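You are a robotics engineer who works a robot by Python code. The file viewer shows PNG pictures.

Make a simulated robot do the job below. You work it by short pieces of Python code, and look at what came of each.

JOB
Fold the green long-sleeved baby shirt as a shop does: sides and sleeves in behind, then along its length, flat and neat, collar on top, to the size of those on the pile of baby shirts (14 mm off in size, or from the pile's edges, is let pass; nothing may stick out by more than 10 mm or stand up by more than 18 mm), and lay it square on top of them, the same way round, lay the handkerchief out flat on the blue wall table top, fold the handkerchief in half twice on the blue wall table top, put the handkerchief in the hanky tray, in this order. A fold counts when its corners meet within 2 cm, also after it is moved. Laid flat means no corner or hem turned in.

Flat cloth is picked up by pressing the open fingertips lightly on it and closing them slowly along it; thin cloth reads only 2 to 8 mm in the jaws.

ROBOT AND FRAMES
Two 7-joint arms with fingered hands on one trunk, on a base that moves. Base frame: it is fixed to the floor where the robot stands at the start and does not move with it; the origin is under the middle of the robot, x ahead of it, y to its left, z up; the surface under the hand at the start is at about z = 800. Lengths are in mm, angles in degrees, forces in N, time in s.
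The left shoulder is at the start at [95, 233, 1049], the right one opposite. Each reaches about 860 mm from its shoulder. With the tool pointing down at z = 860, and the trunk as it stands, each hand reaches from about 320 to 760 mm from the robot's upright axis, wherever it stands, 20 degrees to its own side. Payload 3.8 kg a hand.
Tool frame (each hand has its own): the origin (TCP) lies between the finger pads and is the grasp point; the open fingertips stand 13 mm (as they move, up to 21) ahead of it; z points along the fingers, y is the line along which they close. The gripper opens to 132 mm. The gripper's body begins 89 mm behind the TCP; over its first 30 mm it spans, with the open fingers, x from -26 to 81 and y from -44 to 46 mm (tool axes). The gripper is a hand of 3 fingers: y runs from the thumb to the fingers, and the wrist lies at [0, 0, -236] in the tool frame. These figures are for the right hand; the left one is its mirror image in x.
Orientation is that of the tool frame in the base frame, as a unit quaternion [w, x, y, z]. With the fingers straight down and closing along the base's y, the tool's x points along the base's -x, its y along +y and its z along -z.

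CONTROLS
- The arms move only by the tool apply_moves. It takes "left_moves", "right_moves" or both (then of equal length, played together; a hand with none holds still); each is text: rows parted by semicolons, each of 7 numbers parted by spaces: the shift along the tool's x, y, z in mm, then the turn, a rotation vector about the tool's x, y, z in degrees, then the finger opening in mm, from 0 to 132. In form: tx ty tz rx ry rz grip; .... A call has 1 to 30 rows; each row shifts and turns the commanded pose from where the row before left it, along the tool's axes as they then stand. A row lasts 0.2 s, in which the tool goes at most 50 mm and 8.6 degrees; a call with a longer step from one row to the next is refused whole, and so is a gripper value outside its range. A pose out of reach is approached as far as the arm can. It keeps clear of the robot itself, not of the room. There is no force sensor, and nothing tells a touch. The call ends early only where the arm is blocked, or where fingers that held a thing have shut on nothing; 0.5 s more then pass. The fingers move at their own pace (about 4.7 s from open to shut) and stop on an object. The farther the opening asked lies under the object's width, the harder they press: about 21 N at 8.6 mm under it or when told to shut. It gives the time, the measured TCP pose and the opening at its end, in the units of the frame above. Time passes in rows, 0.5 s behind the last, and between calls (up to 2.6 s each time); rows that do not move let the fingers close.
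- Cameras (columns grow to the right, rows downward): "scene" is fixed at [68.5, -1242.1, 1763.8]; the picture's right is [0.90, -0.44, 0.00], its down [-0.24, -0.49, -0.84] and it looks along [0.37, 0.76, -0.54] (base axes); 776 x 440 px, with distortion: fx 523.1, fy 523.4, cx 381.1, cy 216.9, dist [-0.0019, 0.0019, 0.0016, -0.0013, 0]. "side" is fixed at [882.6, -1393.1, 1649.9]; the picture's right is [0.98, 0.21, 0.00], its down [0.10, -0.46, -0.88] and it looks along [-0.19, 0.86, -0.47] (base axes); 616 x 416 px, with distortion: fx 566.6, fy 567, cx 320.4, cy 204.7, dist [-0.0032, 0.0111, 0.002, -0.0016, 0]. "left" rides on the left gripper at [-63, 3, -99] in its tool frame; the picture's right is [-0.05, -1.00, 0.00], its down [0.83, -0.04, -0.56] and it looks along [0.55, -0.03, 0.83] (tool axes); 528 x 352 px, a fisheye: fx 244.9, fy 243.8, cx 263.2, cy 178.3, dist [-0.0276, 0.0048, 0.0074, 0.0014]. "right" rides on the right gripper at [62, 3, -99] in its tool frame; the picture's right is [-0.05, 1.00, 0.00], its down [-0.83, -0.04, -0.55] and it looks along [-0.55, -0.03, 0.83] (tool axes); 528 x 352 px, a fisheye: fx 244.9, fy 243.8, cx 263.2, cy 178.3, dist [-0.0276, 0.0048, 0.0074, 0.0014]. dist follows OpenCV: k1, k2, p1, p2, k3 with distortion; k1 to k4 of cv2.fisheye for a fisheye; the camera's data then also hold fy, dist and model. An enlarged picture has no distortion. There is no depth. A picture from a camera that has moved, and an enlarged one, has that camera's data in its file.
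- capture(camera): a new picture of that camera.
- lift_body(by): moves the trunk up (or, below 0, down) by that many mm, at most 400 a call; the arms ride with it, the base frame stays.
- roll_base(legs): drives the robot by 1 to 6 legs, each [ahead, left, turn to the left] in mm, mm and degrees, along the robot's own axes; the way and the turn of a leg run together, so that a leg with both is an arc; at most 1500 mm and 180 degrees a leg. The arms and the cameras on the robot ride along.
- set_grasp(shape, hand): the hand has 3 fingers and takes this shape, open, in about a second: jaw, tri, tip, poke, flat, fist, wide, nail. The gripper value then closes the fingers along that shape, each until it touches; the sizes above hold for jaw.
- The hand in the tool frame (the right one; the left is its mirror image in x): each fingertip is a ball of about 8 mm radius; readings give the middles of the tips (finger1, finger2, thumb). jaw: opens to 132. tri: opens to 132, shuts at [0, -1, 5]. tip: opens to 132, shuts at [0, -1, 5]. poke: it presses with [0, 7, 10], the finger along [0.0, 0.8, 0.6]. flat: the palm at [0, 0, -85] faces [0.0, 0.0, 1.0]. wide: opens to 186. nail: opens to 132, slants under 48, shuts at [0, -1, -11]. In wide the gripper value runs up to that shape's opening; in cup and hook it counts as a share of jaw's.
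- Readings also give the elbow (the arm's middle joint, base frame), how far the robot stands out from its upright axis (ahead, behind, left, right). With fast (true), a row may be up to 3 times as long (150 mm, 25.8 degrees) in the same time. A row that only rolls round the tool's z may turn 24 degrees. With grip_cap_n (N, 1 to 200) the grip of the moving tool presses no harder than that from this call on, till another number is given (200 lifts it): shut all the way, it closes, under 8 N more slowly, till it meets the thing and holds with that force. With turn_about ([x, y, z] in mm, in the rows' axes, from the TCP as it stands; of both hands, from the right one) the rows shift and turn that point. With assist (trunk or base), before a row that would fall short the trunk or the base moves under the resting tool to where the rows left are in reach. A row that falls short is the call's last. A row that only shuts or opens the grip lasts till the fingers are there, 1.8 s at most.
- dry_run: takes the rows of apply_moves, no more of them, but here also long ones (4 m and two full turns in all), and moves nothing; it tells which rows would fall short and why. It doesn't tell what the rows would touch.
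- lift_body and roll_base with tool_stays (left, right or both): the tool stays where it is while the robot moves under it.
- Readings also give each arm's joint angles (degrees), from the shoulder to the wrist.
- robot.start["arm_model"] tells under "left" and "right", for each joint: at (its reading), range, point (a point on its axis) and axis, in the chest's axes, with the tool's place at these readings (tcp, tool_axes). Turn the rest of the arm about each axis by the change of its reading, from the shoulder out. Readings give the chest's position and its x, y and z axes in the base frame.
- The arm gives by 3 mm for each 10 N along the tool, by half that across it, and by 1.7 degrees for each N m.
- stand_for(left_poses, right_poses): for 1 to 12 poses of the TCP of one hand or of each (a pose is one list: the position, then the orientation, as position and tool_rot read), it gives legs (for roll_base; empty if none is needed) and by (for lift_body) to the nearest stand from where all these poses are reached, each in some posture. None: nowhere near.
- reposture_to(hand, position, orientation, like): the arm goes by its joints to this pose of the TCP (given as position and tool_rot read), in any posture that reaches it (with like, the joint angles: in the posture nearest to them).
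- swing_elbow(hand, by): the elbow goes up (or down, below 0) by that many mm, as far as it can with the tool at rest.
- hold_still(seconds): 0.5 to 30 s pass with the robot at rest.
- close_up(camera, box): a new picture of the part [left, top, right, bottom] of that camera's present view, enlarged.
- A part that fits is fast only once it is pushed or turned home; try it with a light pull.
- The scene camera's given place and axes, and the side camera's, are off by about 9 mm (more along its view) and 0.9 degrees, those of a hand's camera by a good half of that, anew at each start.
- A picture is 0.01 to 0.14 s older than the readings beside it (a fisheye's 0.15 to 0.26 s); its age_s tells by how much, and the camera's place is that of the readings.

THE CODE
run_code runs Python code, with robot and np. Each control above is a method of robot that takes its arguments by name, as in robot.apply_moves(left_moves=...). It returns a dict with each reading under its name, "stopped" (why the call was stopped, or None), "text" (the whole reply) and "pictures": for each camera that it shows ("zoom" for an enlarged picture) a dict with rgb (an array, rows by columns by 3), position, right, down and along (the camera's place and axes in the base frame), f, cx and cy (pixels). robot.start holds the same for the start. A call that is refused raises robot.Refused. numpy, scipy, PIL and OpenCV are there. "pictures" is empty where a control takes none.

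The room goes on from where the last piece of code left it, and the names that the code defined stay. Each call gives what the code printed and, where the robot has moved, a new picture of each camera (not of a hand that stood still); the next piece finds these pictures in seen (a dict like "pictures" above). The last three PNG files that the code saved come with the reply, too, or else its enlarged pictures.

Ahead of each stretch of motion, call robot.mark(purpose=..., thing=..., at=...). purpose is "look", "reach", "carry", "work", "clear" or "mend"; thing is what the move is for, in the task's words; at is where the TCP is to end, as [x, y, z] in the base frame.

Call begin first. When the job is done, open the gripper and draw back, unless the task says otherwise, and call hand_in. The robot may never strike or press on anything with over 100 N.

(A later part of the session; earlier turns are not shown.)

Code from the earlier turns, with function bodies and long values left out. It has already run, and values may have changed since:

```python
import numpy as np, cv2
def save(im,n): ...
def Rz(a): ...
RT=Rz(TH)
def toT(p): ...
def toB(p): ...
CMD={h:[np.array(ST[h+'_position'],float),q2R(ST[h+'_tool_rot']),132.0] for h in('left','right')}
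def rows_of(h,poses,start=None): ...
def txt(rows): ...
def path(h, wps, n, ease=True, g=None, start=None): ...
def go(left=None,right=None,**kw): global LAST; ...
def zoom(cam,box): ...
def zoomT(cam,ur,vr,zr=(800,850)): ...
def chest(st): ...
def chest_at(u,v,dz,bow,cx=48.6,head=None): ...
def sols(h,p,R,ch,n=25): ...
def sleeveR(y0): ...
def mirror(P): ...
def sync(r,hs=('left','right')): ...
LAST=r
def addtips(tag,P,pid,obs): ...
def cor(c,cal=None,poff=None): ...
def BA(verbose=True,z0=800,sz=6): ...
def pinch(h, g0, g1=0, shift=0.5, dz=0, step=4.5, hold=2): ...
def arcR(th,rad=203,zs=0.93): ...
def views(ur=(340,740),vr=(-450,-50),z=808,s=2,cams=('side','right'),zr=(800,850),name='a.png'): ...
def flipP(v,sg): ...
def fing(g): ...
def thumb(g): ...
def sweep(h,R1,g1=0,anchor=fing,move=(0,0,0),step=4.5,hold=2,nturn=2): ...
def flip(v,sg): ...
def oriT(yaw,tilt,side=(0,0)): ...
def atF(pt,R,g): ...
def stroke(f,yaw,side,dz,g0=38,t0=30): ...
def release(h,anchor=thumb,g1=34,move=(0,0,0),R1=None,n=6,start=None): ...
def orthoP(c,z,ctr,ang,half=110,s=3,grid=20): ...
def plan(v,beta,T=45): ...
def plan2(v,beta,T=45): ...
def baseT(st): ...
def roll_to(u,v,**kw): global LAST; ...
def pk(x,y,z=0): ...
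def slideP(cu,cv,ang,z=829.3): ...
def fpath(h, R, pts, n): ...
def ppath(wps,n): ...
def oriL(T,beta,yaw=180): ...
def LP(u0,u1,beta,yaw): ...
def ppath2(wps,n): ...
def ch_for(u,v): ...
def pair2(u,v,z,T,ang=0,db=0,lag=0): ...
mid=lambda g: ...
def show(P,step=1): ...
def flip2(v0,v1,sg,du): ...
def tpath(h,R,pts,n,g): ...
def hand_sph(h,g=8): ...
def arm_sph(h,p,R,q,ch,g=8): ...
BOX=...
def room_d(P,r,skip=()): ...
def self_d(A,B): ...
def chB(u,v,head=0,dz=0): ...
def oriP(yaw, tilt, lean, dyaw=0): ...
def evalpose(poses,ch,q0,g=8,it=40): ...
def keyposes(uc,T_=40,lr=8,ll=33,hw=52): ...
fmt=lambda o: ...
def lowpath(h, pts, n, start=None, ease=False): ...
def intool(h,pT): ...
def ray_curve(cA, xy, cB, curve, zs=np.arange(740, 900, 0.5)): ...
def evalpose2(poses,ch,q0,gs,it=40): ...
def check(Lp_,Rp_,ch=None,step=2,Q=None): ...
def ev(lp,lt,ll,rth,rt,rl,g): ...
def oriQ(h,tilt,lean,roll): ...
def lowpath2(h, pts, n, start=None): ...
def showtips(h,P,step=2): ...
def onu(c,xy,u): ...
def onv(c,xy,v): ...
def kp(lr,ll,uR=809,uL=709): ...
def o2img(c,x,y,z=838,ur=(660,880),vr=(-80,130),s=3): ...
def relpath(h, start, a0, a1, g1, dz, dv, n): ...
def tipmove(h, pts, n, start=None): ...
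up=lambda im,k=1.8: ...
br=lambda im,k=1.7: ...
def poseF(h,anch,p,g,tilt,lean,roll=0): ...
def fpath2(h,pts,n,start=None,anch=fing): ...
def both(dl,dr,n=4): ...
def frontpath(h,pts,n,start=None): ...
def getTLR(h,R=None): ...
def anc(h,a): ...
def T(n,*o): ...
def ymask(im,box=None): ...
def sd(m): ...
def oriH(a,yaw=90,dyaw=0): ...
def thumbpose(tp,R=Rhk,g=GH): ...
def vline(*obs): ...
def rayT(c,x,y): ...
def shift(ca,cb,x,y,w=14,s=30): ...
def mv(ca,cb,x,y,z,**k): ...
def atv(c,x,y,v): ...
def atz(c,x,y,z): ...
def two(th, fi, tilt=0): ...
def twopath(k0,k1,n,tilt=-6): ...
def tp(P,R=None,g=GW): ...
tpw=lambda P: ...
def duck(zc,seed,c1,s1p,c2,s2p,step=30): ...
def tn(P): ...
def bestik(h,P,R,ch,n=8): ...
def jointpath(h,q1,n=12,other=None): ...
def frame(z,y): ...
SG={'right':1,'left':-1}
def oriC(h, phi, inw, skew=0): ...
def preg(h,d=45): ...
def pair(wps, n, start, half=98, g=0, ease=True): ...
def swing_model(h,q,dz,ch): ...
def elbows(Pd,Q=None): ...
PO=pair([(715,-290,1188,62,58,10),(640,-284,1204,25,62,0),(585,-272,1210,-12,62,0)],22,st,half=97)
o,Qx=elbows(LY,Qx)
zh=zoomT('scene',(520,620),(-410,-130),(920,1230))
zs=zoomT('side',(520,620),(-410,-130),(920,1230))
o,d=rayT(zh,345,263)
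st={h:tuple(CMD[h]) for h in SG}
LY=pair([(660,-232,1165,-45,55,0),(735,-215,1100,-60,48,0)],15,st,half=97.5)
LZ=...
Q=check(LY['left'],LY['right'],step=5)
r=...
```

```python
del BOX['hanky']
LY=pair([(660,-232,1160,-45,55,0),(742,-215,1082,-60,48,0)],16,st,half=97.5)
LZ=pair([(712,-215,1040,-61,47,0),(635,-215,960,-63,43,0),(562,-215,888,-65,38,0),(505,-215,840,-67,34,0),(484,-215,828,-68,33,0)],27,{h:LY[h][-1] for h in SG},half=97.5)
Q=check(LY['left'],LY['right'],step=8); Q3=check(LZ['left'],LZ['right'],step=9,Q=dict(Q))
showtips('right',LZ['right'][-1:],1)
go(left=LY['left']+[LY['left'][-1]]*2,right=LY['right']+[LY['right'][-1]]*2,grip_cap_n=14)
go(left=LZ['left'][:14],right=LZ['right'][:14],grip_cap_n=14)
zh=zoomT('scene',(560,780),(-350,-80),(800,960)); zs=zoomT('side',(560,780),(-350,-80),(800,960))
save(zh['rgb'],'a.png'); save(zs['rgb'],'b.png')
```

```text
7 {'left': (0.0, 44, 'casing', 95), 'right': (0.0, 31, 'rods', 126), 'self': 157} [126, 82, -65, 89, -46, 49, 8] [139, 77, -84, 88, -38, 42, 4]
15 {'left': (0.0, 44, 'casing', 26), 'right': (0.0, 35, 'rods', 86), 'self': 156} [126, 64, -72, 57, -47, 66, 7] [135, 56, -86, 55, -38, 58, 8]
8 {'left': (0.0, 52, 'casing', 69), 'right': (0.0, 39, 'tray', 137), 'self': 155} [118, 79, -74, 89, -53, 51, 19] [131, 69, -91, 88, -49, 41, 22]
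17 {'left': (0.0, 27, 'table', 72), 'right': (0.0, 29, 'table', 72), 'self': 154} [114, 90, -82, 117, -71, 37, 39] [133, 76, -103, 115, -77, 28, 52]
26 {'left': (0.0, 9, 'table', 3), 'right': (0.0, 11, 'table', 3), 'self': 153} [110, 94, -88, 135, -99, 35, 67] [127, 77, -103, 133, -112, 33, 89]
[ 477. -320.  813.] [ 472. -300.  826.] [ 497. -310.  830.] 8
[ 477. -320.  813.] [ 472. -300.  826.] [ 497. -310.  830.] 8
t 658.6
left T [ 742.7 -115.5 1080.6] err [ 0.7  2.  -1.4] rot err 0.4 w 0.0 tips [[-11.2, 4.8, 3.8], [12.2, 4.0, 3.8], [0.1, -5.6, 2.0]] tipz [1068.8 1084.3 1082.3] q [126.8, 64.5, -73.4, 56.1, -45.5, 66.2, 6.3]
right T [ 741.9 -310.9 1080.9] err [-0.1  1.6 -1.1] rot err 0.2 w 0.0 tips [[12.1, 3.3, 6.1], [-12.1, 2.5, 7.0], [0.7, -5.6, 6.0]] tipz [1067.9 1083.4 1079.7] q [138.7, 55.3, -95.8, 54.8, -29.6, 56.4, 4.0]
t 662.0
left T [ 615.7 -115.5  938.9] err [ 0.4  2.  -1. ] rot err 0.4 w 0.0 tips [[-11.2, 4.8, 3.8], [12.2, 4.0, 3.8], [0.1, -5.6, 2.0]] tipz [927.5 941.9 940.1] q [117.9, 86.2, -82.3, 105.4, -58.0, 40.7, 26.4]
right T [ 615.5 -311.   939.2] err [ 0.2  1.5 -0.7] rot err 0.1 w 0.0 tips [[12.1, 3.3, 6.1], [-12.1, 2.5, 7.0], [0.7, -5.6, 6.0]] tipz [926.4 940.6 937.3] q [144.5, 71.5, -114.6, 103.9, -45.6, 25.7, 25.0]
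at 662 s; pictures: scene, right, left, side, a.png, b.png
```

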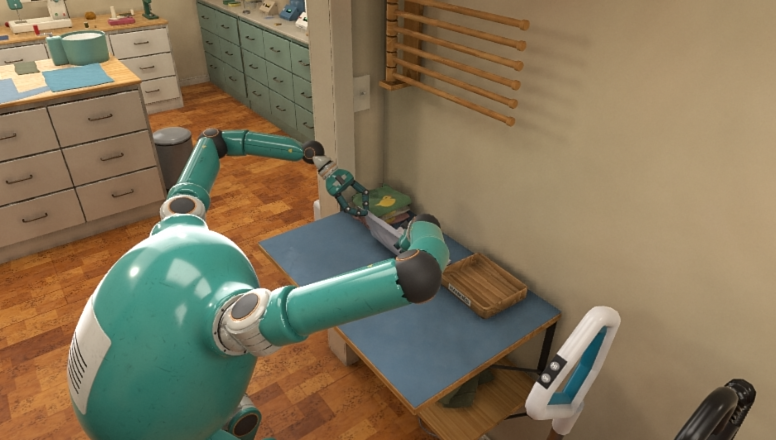

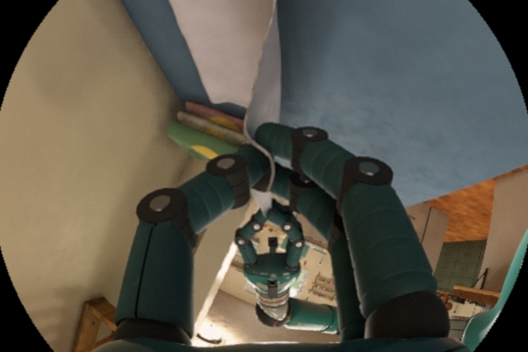

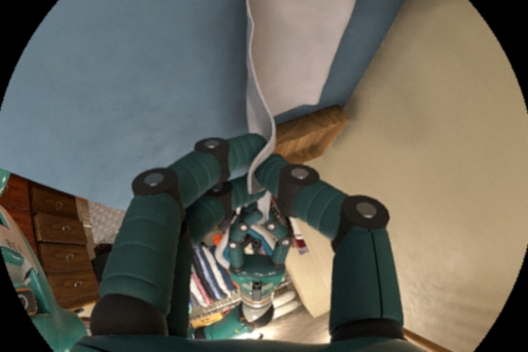

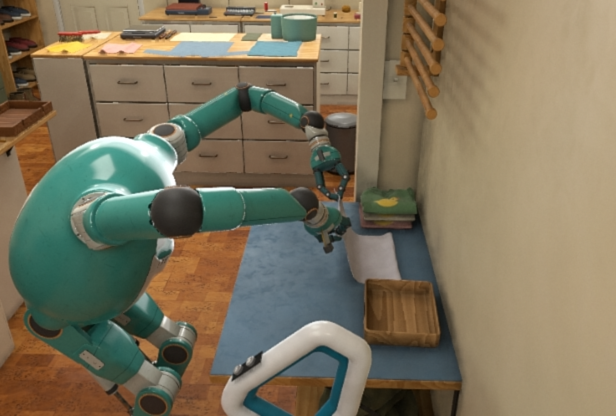

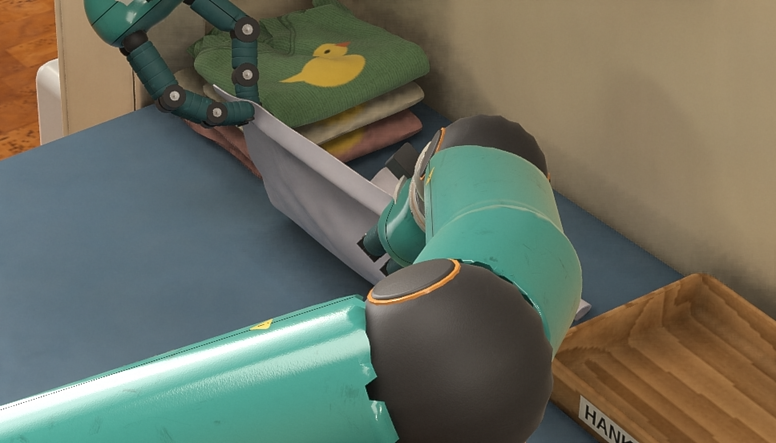

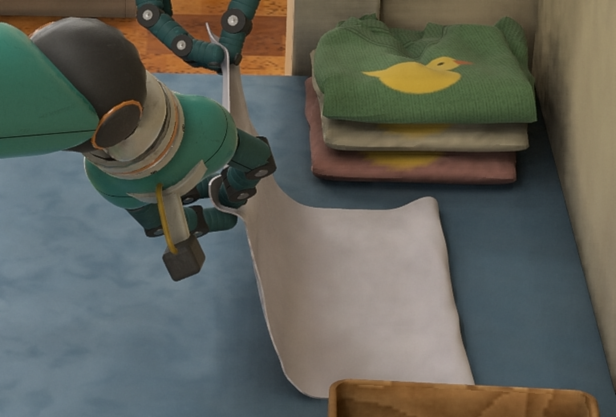

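```python
za=zoomT('side',(720,790),(-140,-80),(800,830)); zb=zoom('right',[150,20,290,140]); zc=zoom('left',[250,0,400,130])
save(br(za['rgb'],1.5),'a.png'); save(np.hstack([br(zb['rgb'],1.5),br(zc['rgb'],1.5)]),'b.png')
```

```text
at 663 s; pictures: a.png, b.png
```

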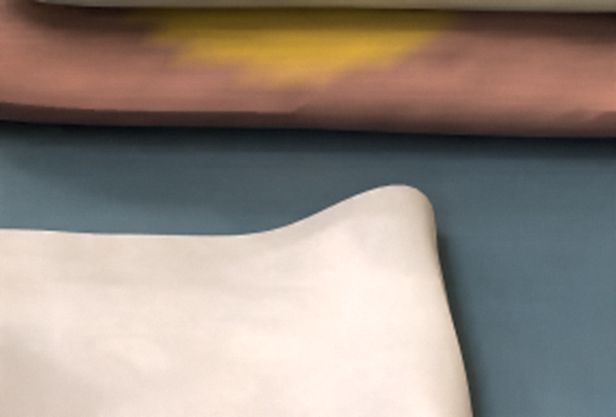

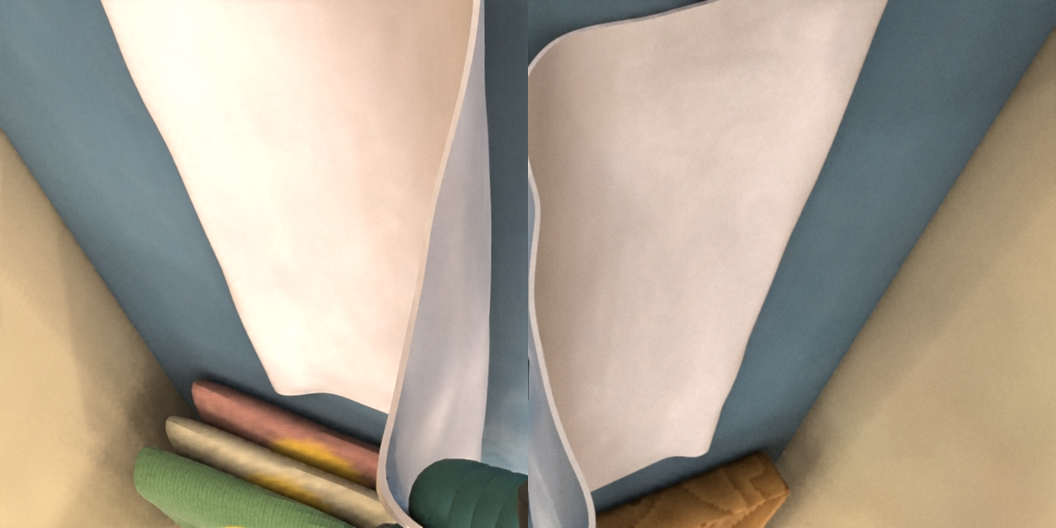

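```python
za=zoomT('scene',(730,790),(-345,-310),(800,825)); save(br(za['rgb'],1.5),'a.png')
zs2=zoomT('side',(560,780),(-350,-80),(800,960))
for nm,(x,y) in {'left edge':(340,209),'far left':(436,200),'far mid':(455,300),'far right':(473,380),'right edge':(315,397)}.items(): print(nm,atz(zs2,x,y,804),atz(zs2,x,y,812))
zb=zoom('right',[195,85,255,130]); zc=zoom('left',[270,95,330,140]); save(np.hstack([br(zb['rgb'],1.3),br(zc['rgb'],1.5)]),'b.png')
```

```text
left edge [706.9 -98.3 804. ] [ 706.  -111.7  812. ]
far left [778.9 -82.  804. ] [777.3 -95.6 812. ]
far mid [ 781.1 -217.5  804. ] [ 779.5 -229.8  812. ]
far right [ 784.5 -312.6  804. ] [ 782.8 -324.   812. ]
right edge [ 680.6 -335.9  804. ] [ 679.9 -347.1  812. ]
at 663 s; pictures: a.png, b.png
```

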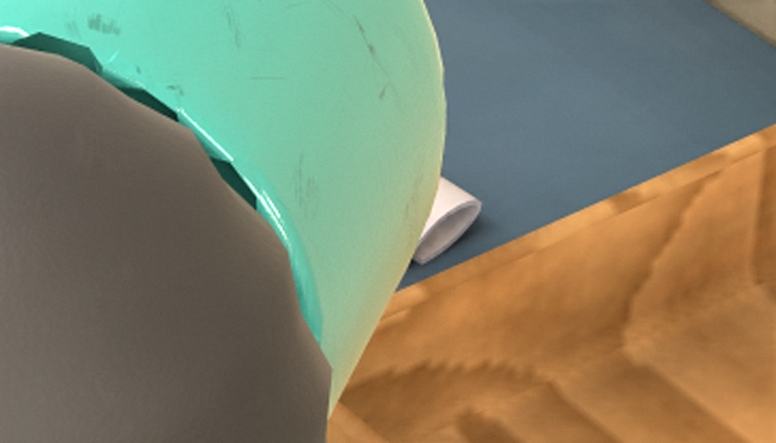

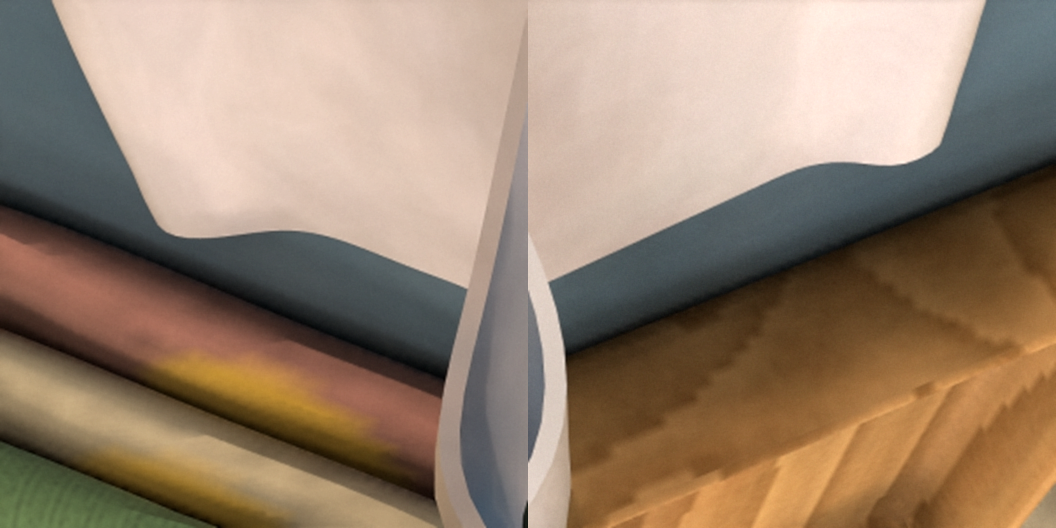

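```python
st={h:tuple(CMD[h]) for h in SG}
D1=pair([(548,-215,935,-65,38,0)],8,st,half=97.5)
go(left=D1['left'],right=D1['right'],grip_cap_n=14)
zs2=zoomT('side',(560,790),(-350,-80),(800,900)); za=zoomT('scene',(690,790),(-345,-310),(800,825))
save(br(za['rgb'],1.5),'a.png'); save(zs2['rgb'],'b.png')
```

```text
t 664.7
left T [ 548.8 -115.2  934.3] err [ 0.8  2.3 -0.7] rot err 0.2 w 0.0 tips [[-11.2, 4.8, 3.8], [12.2, 4.0, 3.8], [0.1, -5.6, 2.0]] tipz [923.3 936.7 935.3] q [121.6, 93.6, -84.6, 121.3, -69.2, 40.2, 42.5]
right T [ 548.5 -310.9  934.7] err [ 0.5  1.6 -0.3] rot err 0.3 w 0.0 tips [[12.1, 3.3, 6.1], [-12.1, 2.5, 7.0], [0.7, -5.6, 6.0]] tipz [922.2 935.4 932.4] q [154.0, 75.2, -121.9, 119.0, -64.4, 23.0, 48.7]
at 665 s; pictures: scene, right, left, side, a.png, b.png
```

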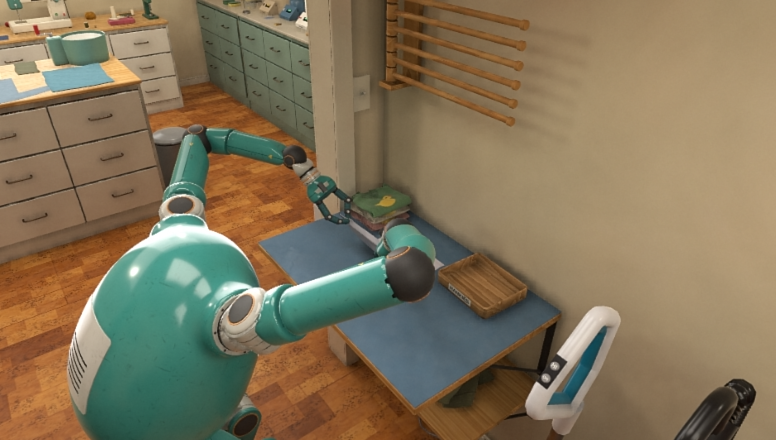

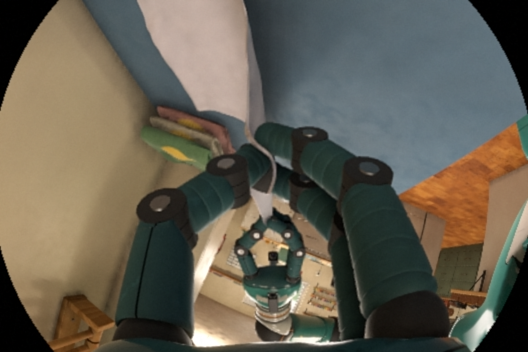

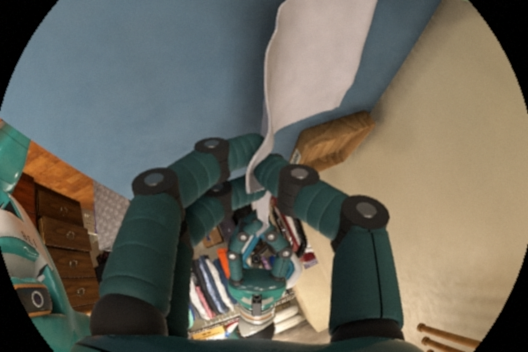

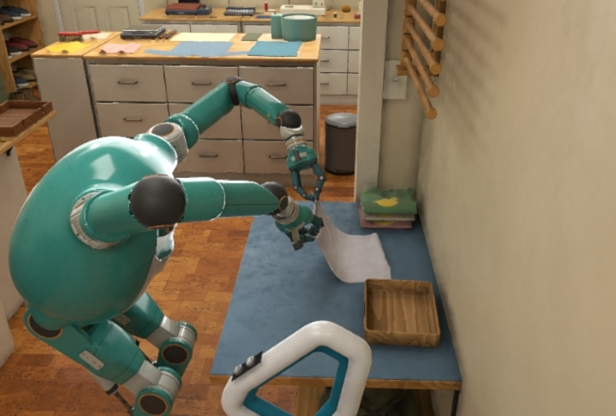

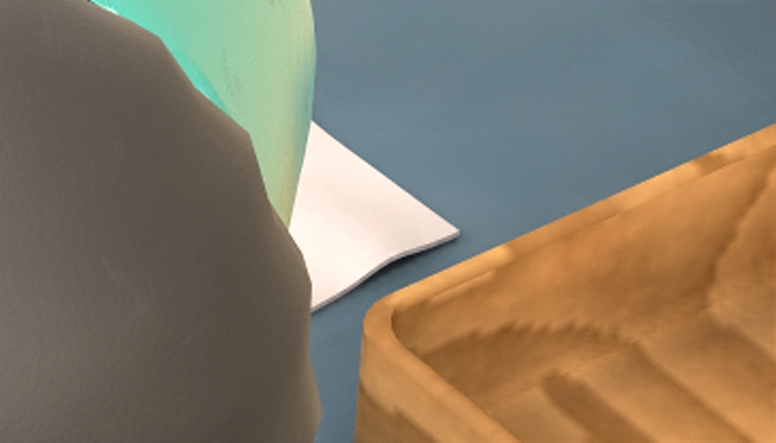

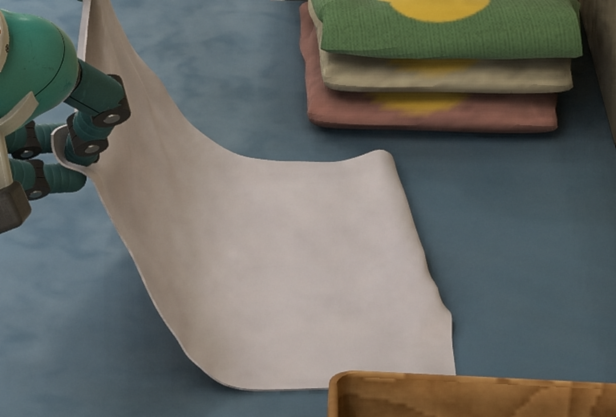

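```python
r=roll_to(-22,-250)
zs2=zoomT('side',(520,770),(-350,-80),(800,900)); za=zoomT('side',(670,750),(-140,-80),(800,830))
save(br(za['rgb'],1.5),'a.png'); save(zs2['rgb'],'b.png')
print({h:(np.round(toT(CMD[h][0]),1),CMD[h][2]) for h in SG})
```

```text
stopped None base (array([ -18.7, -251.2]), 9.8)
left T [ 509.  -116.7  933.8] err [0. 0. 0.] rot err 0.0 w 0.0 tips [[-11.2, 4.8, 3.8], [12.2, 4.0, 3.8], [0.1, -5.6, 2.0]] tipz [922.8 936.2 934.8] q [121.6, 93.5, -84.6, 121.2, -69.1, 40.2, 42.4]
right T [ 508.7 -312.1  933.9] err [0. 0. 0.] rot err 0.0 w 0.0 tips [[12.1, 3.3, 6.1], [-12.1, 2.5, 7.0], [0.7, -5.6, 6.0]] tipz [921.4 934.6 931.6] q [154.0, 75.2, -121.9, 119.0, -64.3, 23.1, 48.7]
{'right': (array([ 508.7, -312.1,  933.9]), 0.0), 'left': (array([ 509. , -116.7,  933.8]), 0.0)}
at 666 s; pictures: scene, right, left, side, a.png, b.png
```

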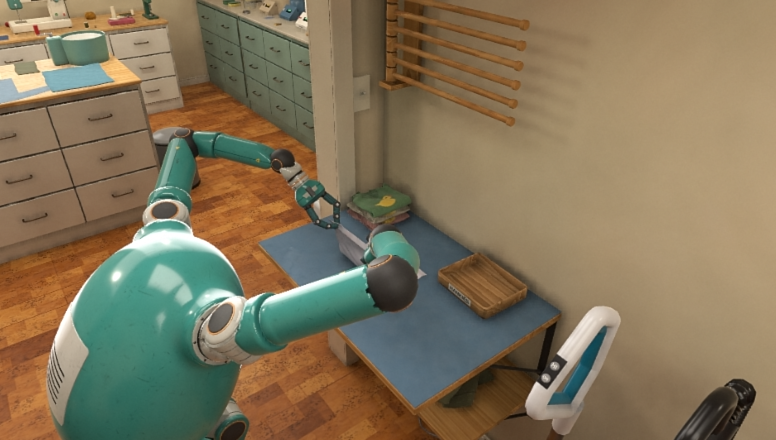

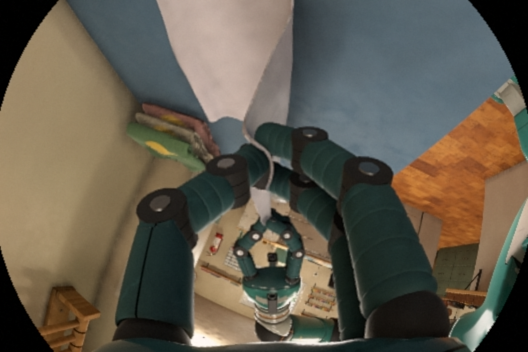

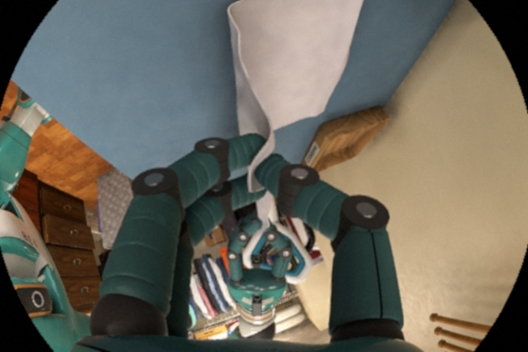

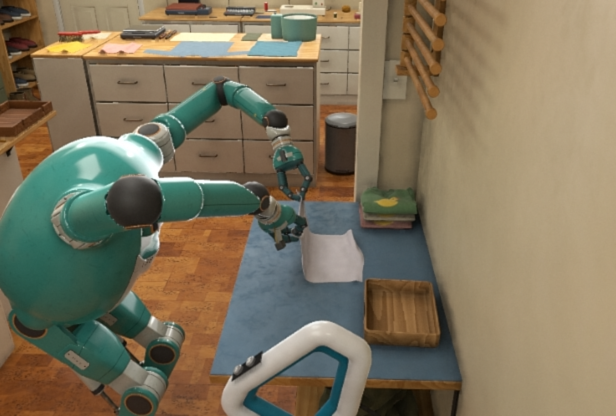

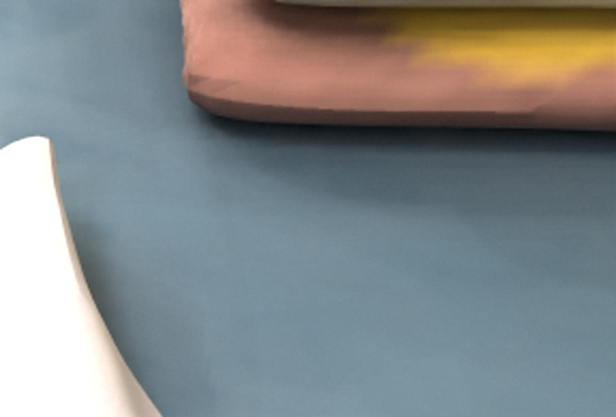

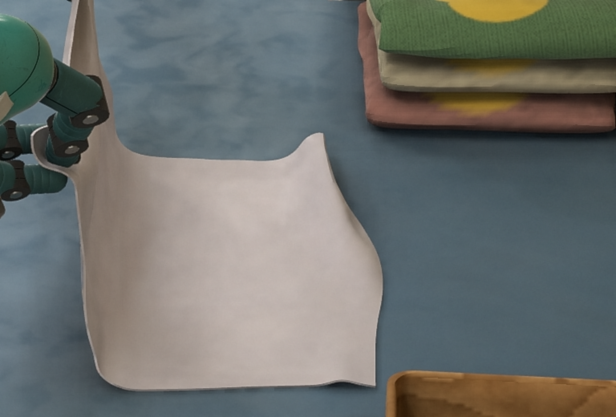

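```python
za=zoomT('side',(630,700),(-140,-80),(800,830)); zb=zoom('right',[180,85,250,140]); zc=zoomT('scene',(630,700),(-140,-80),(800,830))
save(br(za['rgb'],1.2),'a.png'); save(br(zb['rgb'],1.2),'b.png'); save(br(zc['rgb'],1.2),'c.png')
for nm,(x,y) in {'left edge':(220,158),'far left':(322,134),'far mid':(383,285),'far right':(375,386),'right edge':(130,390)}.items(): print(nm,atz(zs2,x,y,804),atz(zs2,x,y,818))
```

```text
left edge [597.8 -97.2 804. ] [ 598.  -120.7  818. ]
far left [660.1 -65.5 804. ] [659.2 -89.6 818. ]
far mid [ 691.4 -232.5  804. ] [ 690.  -253.8  818. ]
far right [ 683.6 -329.8  804. ] [ 682.3 -349.5  818. ]
right edge [ 553.9 -338.9  804. ] [ 554.8 -358.5  818. ]
at 666 s; pictures: a.png, b.png, c.png
```

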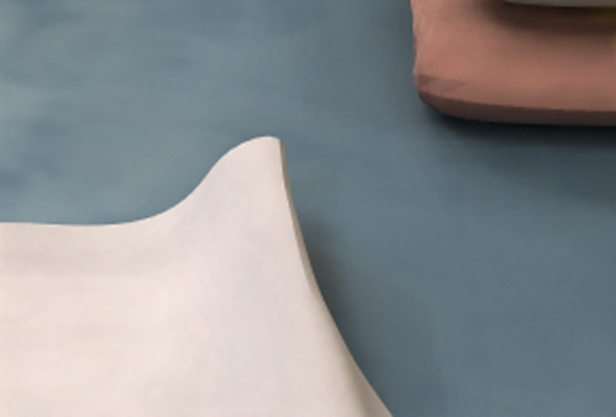

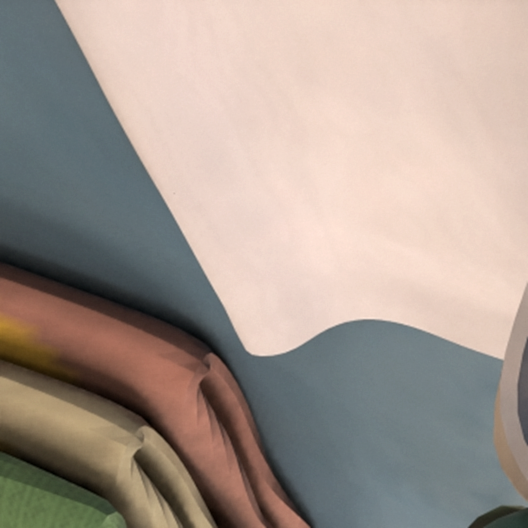

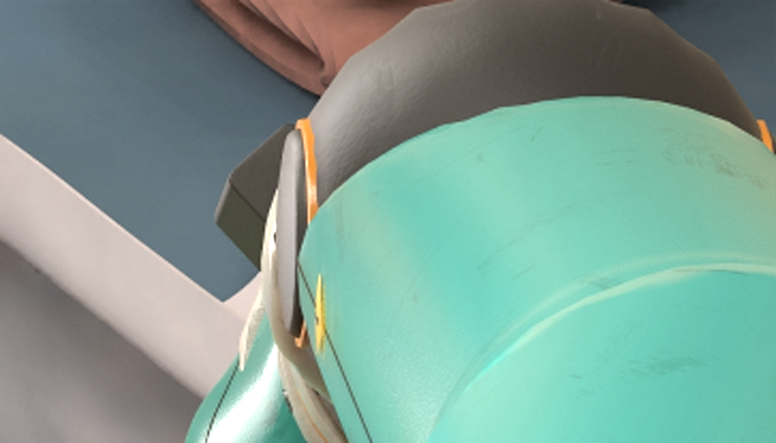

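```python
st={h:tuple(CMD[h]) for h in SG}
D2=pair([(515,-215,1010,-62,42,0),(545,-215,1095,-55,46,0),(630,-215,1135,-50,48,0),(750,-215,1122,-44,48,0)],28,st,half=97.5)
LZ=pair([(725,-215,1095,-47,48,0),(680,-215,1070,-52,47,0),(600,-215,985,-60,43,0),(520,-215,895,-66,38,0),(460,-215,840,-70,33,0),(438,-215,827,-72,31,0)],29,{h:D2[h][-1] for h in SG},half=97.5)
Q=check(D2['left'],D2['right'],step=7); Q3=check(LZ['left'],LZ['right'],step=7,Q=dict(Q))
r=robot.dry_run(left_moves=txt(rows_of('left',D2['left'])),right_moves=txt(rows_of('right',D2['right']))); print(r['text'][:200])
if 'every row' in r['text']:
    robot.mark(purpose='mend',thing='handkerchief: a corner tucked under, lift and lay it anew',at=[float(x) for x in LZ['right'][-1][0]])
    go(left=D2['left']+[D2['left'][-1]]*2,right=D2['right']+[D2['right'][-1]]*2,grip_cap_n=14)
```

```text
6 {'left': (0.0, 28, 'table', 191), 'right': (0.0, 25, 'table', 191), 'self': 154} [125, 95, -77, 116, -59, 46, 36] [145, 82, -98, 116, -62, 36, 46]
13 {'left': (0.0, 41, 'casing', 164), 'right': (0.0, 30, 'rods', 229), 'self': 155} [127, 90, -70, 103, -54, 52, 28] [140, 79, -84, 102, -57, 44, 35]
20 {'left': (0.0, 44, 'casing', 88), 'right': (0.0, 36, 'rods', 133), 'self': 156} [126, 75, -67, 76, -53, 57, 12] [134, 66, -77, 75, -53, 50, 16]
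27 {'left': (0.0, 44, 'casing', 34), 'right': (0.0, 40, 'rods', 94), 'self': 156} [126, 60, -65, 48, -53, 61, -6] [130, 51, -72, 46, -51, 55, -2]
6 {'left': (0.0, 50, 'casing', 73), 'right': (0.0, 43, 'rods', 169), 'self': 155} [120, 73, -67, 76, -54, 55, 11] [127, 64, -75, 75, -55, 48, 16]
13 {'left': (0.0, 44, 'pile', 126), 'right': (0.0, 45, 'tray', 151), 'self': 155} [115, 84, -72, 100, -60, 47, 26] [125, 73, -82, 99, -65, 41, 35]
20 {'left': (0.0, 25, 'table', 70), 'right': (0.0, 27, 'table', 70), 'self': 154} [111, 90, -78, 119, -73, 39, 42] [123, 77, -89, 117, -83, 35, 58]
27 {'left': (0.0, 10, 'table', 5), 'right': (0.0, 13, 'table', 5), 'self': 153} [108, 92, -83, 134, -93, 40, 65] [120, 76, -93, 131, -104, 40, 83]
28 {'left': (0.0, 10, 'table', 3), 'right': (0.0, 12, 'table', 3), 'self': 153} [107, 92, -82, 134, -94, 41, 66] [118, 76, -90, 132, -104, 42, 83]
every row is in reach
left fingertips at the last pose, as now bent (base frame): [[762.0, 29.0, 1111.0], [753.0, 12.0, 1124.0], [763.0, 22.0, 1125.0]]
right fingertips at the last pose, as now bent (
t 672.6
left T [ 748.7 -117.3 1122.1] err [-1.3  0.2  0.1] rot err 0.1 w 0.0 tips [[-11.9, 4.1, 3.5], [12.2, 4.0, 3.8], [0.1, -5.6, 2.0]] tipz [1111.4 1123.8 1125.3] q [127.0, 60.4, -69.2, 48.5, -48.7, 60.0, -6.8]
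right T [ 749.3 -312.4 1122.1] err [-0.7  0.1  0.1] rot err 0.3 w 0.0 tips [[12.1, 3.3, 6.1], [-12.1, 2.5, 7.0], [0.7, -5.6, 6.0]] tipz [1110.7 1123.3 1123. ] q [134.7, 51.6, -84.2, 46.5, -38.5, 52.1, -6.5]
at 673 s; pictures: scene, right, left, side
```

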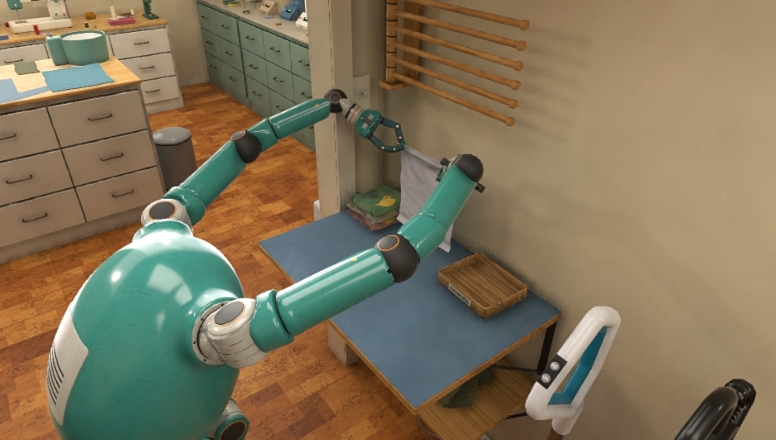

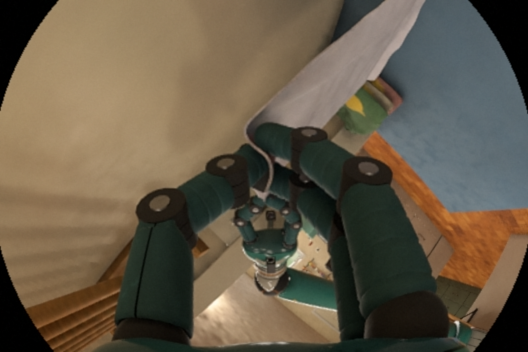

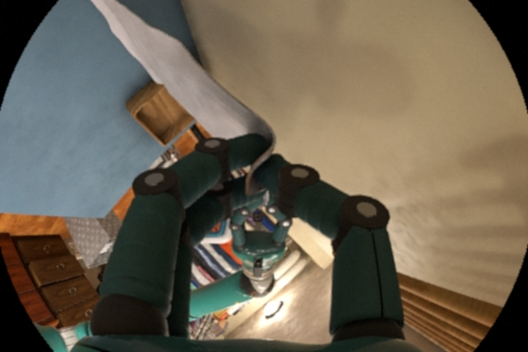

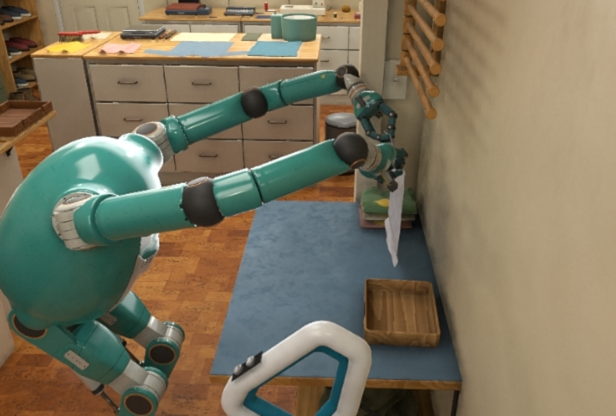

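```python
zh=zoomT('scene',(730,790),(-350,-80),(810,920)); zs=zoomT('side',(730,790),(-350,-80),(810,920))
save(up(br(zh['rgb'],1.2),2),'a.png'); save(up(br(zs['rgb'],1.2),2),'b.png')
```

```text
at 673 s; pictures: a.png, b.png
```

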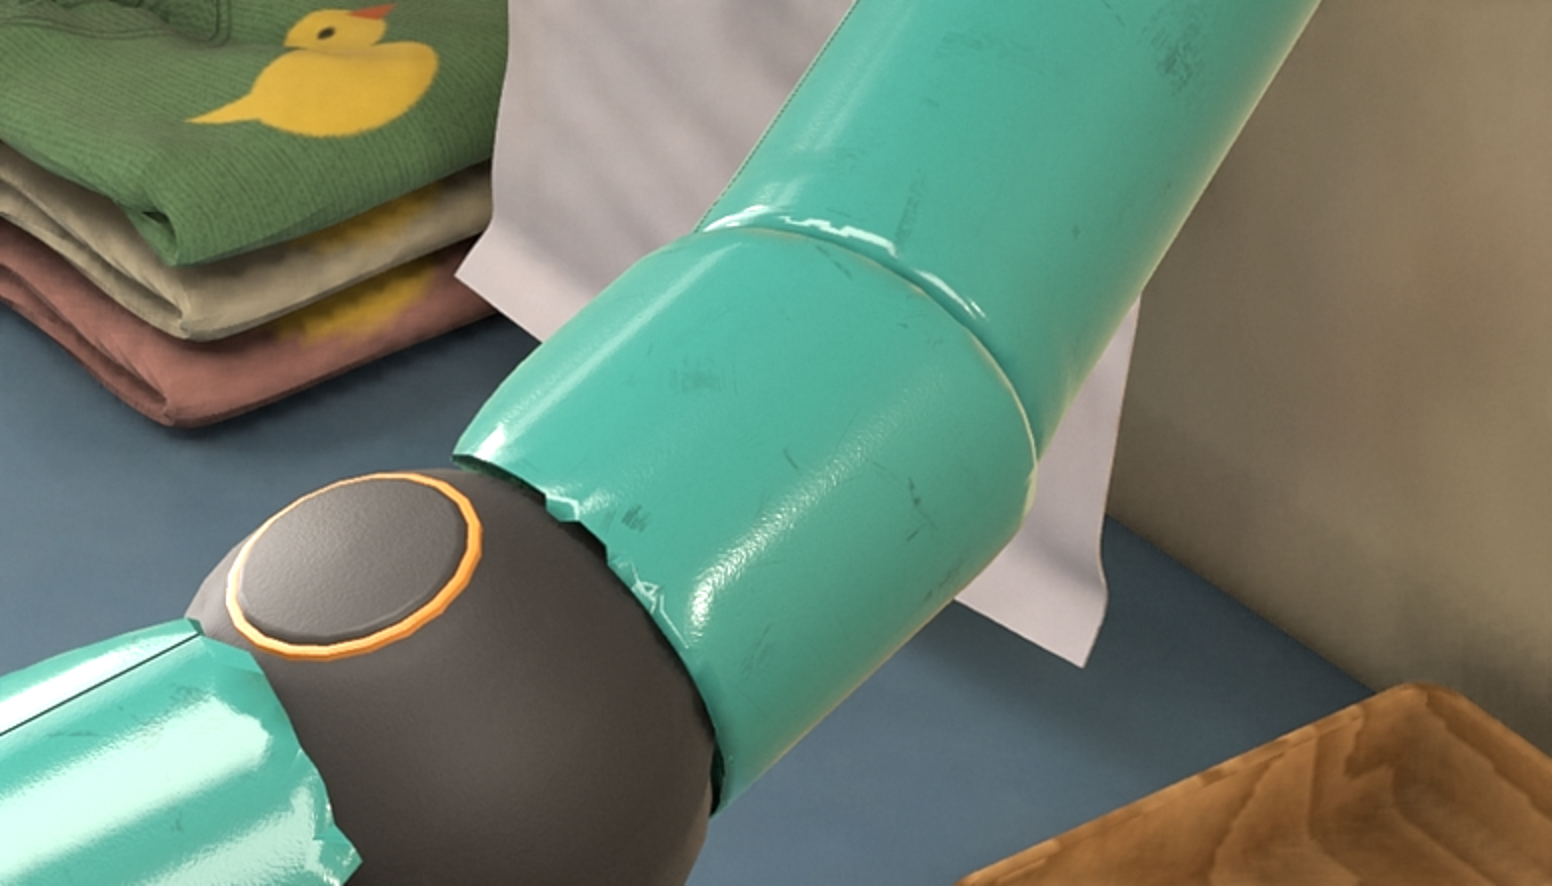

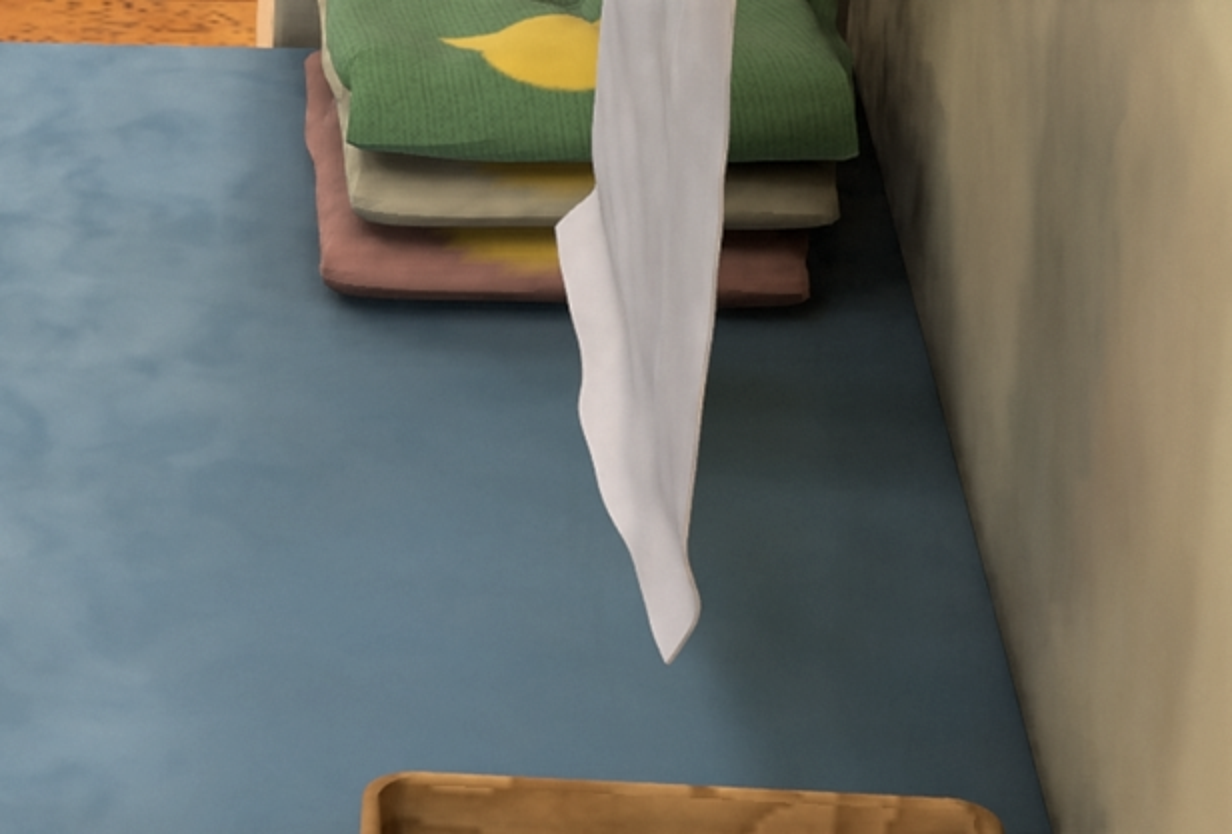

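```python
T('hem left',(zh,228,137),(zs,278,114)); T('hem right',(zh,542,333),(zs,334,331)); T('kink right',(zh,553,298),(zs,350,303))
st={h:tuple(CMD[h]) for h in SG}
def plan(u0,vm=-210,endphi=-104,endinw=27):
    A=pair([(600,vm,1125,-50,48,0),(u0,vm,1110,-62,44,0)],20,st,half=97.5)
    B=pair([(u0+12,vm,1070,-65,43,0),(u0+55,vm,1020,-72,41,0),(u0+150,vm,925,-85,36,0),(u0+235,vm,850,-97,30,0),(u0+282,vm,826,endphi,endinw,0)],29,{h:A[h][-1] for h in SG},half=97.5)
    return A,B
A,B=plan(395)
Q=check(A['left'],A['right'],step=5); Q3=check(B['left'],B['right'],step=4,Q=dict(Q)); showtips('right',B['right'][-1:],1)
```

```text
hem left [756.  -94.  851.9] [0.2 0.2]
hem right [ 768.6 -333.4  853.8] [0.4 0.4]
kink right [ 776.1 -331.5  870.9] [0.2 0.2]
4 {'left': (0.0, 44, 'casing', 79), 'right': (0.0, 32, 'rods', 134), 'self': 156} [126, 74, -70, 74, -51, 55, 8] [138, 65, -86, 74, -46, 45, 10]
9 {'left': (0.0, 43, 'casing', 151), 'right': (0.0, 29, 'rods', 211), 'self': 155} [127, 89, -68, 99, -53, 53, 24] [141, 77, -85, 99, -55, 43, 32]
14 {'left': (0.0, 27, 'casing', 234), 'right': (0.0, 26, 'table', 291), 'self': 155} [129, 100, -64, 117, -52, 56, 39] [143, 86, -77, 118, -61, 49, 53]
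19 {'left': (0.0, 16, 'table', 284), 'right': (0.0, 15, 'table', 284), 'self': 155} [129, 107, -59, 128, -49, 58, 48] [141, 90, -68, 129, -62, 53, 66]
3 {'left': (0.0, 15, 'table', 244), 'right': (0.0, 14, 'table', 244), 'self': 155} [123, 106, -60, 129, -51, 55, 47] [133, 89, -66, 130, -65, 52, 67]
7 {'left': (0.0, 21, 'table', 198), 'right': (0.0, 22, 'table', 198), 'self': 154} [118, 99, -63, 123, -54, 57, 46] [126, 83, -69, 122, -66, 53, 62]
11 {'left': (0.0, 31, 'table', 153), 'right': (0.0, 33, 'table', 153), 'self': 154} [114, 90, -67, 113, -57, 60, 44] [121, 76, -71, 111, -65, 56, 56]
15 {'left': (0.0, 45, 'table', 110), 'right': (0.0, 46, 'table', 110), 'self': 154} [112, 81, -70, 99, -57, 64, 40] [118, 68, -73, 98, -62, 61, 50]
19 {'left': (0.0, 43, 'pile', 65), 'right': (0.0, 47, 'table', 68), 'self': 154} [112, 70, -73, 82, -57, 72, 35] [116, 58, -75, 79, -60, 68, 42]
23 {'left': (0.0, 33, 'pile', 18), 'right': (0.0, 36, 'table', 31), 'self': 153} [113, 55, -77, 56, -56, 82, 26] [117, 43, -78, 50, -57, 79, 31]
27 {'left': (19.1, 0, 'pile', -17), 'right': (29.5, 3, 'table', 10), 'self': 153} [118, 29, -81, 2, -56, 101, 6] [120, 21, -80, 5, -56, 96, 14]
28 {'left': (23.2, 15, 'pile', -19), 'right': (35.5, 18, 'table', 9), 'self': 153} [116, 36, -80, 17, -55, 97, 13] [118, 28, -80, 20, -55, 92, 20]
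[ 663. -316.  819.] [ 665. -295.  830.] [ 689. -306.  819.] 8
[ 663. -316.  819.] [ 665. -295.  830.] [ 689. -306.  819.] 8
at 673 s; pictures: none, as the robot has not moved
```

```python
def oriD(h,phi,inw,tw=0): return RT@Rz(np.radians(-SG[h]*tw))@RT.T@oriC(h,phi,inw,0)
def pair2(wps,n,start,half=97.5,g=0,ease=True):
    return {h:path(h,[((u,vm-SG[h]*half,z),oriD(h,phi,inw,tw)) for u,vm,z,phi,inw,tw in wps],n,g=g,start=start[h],ease=ease) for h in SG}
vm=-222
A=pair2([(600,-219,1125,-50,48,0),(388,vm,1100,-62,44,0)],22,st)
B=pair2([(400,vm,1066,-65,43,0),(445,vm,1020,-72,41,0),(535,vm,928,-85,35,4),(615,vm,850,-96,27,10),(650,vm,824,-101,24,14)],29,{h:A[h][-1] for h in SG})
C=pair2([(675,vm,824,-101,22,14)],4,{h:B[h][-1] for h in SG},g=14)
Q=check(A['left'],A['right'],step=11); Q3=check(B['left']+C['left'],B['right']+C['right'],step=4,Q=dict(Q)); showtips('right',B['right'][-1:],1); showtips('left',B['left'][-1:],1)
print(toT(B['left'][-1][0]+B['left'][-1][1]@np.array([-63,3,-99])))
```

```text
10 {'left': (0.0, 41, 'casing', 161), 'right': (0.0, 26, 'rods', 215), 'self': 155} [129, 88, -70, 100, -54, 52, 26] [144, 79, -88, 100, -53, 43, 30]
21 {'left': (0.0, 13, 'table', 274), 'right': (0.0, 13, 'table', 274), 'self': 155} [133, 106, -63, 131, -51, 56, 51] [146, 94, -76, 131, -59, 50, 63]
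3 {'left': (0.0, 12, 'table', 238), 'right': (0.0, 13, 'table', 238), 'self': 155} [127, 105, -63, 132, -53, 54, 51] [137, 92, -72, 131, -63, 50, 64]
7 {'left': (0.0, 20, 'table', 196), 'right': (0.0, 21, 'table', 196), 'self': 154} [121, 98, -66, 124, -56, 55, 49] [129, 86, -73, 123, -63, 52, 59]
11 {'left': (0.0, 29, 'table', 154), 'right': (0.0, 30, 'table', 154), 'self': 153} [117, 90, -69, 115, -59, 58, 49] [125, 79, -75, 114, -64, 55, 58]
15 {'left': (0.0, 40, 'table', 113), 'right': (0.0, 42, 'table', 113), 'self': 152} [115, 82, -72, 104, -60, 61, 48] [121, 72, -77, 102, -63, 58, 55]
19 {'left': (0.0, 49, 'table', 73), 'right': (0.0, 51, 'table', 73), 'self': 151} [114, 73, -75, 91, -61, 66, 48] [119, 63, -79, 88, -63, 63, 53]
23 {'left': (0.0, 43, 'table', 35), 'right': (0.0, 45, 'table', 35), 'self': 149} [114, 62, -78, 74, -61, 72, 45] [118, 53, -81, 70, -61, 70, 48]
27 {'left': (0.0, 36, 'table', 9), 'right': (0.0, 37, 'table', 9), 'self': 148} [114, 51, -80, 53, -59, 79, 40] [117, 41, -82, 46, -59, 78, 42]
31 {'left': (0.0, 31, 'table', 7), 'right': (0.0, 21, 'table', 7), 'self': 146} [116, 43, -81, 37, -59, 84, 34] [119, 29, -82, 23, -58, 85, 33]
32 {'left': (0.0, 29, 'pile', 2), 'right': (2.5, 12, 'table', 6), 'self': 146} [117, 40, -82, 31, -59, 86, 32] [120, 25, -82, 14, -58, 88, 29]
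[ 634. -325.  817.] [ 641. -304.  827.] [ 662. -321.  818.] 8
[ 634. -325.  817.] [ 641. -304.  827.] [ 662. -321.  818.] 8
[ 641. -140.  827.] [ 634. -119.  817.] [ 662. -123.  818.] 8
[ 641. -140.  827.] [ 634. -119.  817.] [ 662. -123.  818.] 8
[635.5 -27.3 888.2]
at 673 s; pictures: none, as the robot has not moved
```

```python
A=pair2([(600,-219,1125,-50,48,0),(386,vm,1098,-62,44,0)],20,st)
for h in SG: A[h]+=[A[h][-1]]*2
B=pair2([(398,vm,1066,-65,43,0),(445,vm,1020,-72,41,0),(535,vm,928,-83,35,4),(615,vm,850,-92,27,10),(650,vm,824,-96,24,14)],29,{h:A[h][-1] for h in SG})
go(left=A['left'],right=A['right'],grip_cap_n=14)
r=robot.dry_run(left_moves=txt(rows_of('left',B['left'])),right_moves=txt(rows_of('right',B['right']))); print(r['text'][:100])
if 'every row' in r['text']:
    go(left=B['left'],right=B['right'],grip_cap_n=14)
    cs=views(ur=(350,720),vr=(-380,-60),z=804,s=2,cams=('side','scene'),zr=(800,840))
    save(cs['side']['rgb'],'b.png')
```

```text
t 677.6
left T [ 385.4 -124.8 1098.3] err [-0.6 -0.3  0.3] rot err 0.3 w 0.0 tips [[-12.1, 5.0, 4.5], [12.2, 4.0, 3.8], [0.1, -5.6, 2.0]] tipz [1085.6 1101.6 1099.7] q [135.5, 106.9, -65.8, 131.9, -50.6, 55.3, 51.2]
right T [ 385.6 -319.3 1098.5] err [-0.4  0.2  0.5] rot err 0.3 w 0.0 tips [[12.1, 3.3, 6.1], [-12.1, 2.5, 7.0], [0.7, -5.6, 6.0]] tipz [1085.7 1100.3 1096.9] q [150.2, 94.3, -80.5, 132.3, -59.3, 48.9, 63.0]
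every row is in reach
left fingertips at the last pose, as now bent (base frame): [[652.0, 3.0, 816.
t 683.9
left T [ 649.7 -125.6  823.5] err [-0.3 -1.1 -0.5] rot err 0.1 w 0.0 tips [[-11.7, 3.9, 3.3], [12.2, 4.0, 3.8], [0.1, -5.6, 2.0]] tipz [816.2 825.4 821.1] q [118.3, 54.3, -89.2, 59.6, -55.5, 70.1, 41.2]
right T [ 648.4 -318.2  824.5] err [-1.6  1.3  0.5] rot err 0.2 w 0.0 tips [[12.1, 3.3, 6.1], [-12.1, 2.5, 7.0], [0.7, -5.6, 6.0]] tipz [814.4 823.3 818.2] q [123.2, 44.2, -95.7, 54.6, -50.5, 67.2, 42.8]
at 684 s; pictures: scene, right, left, side, a.png, b.png
```

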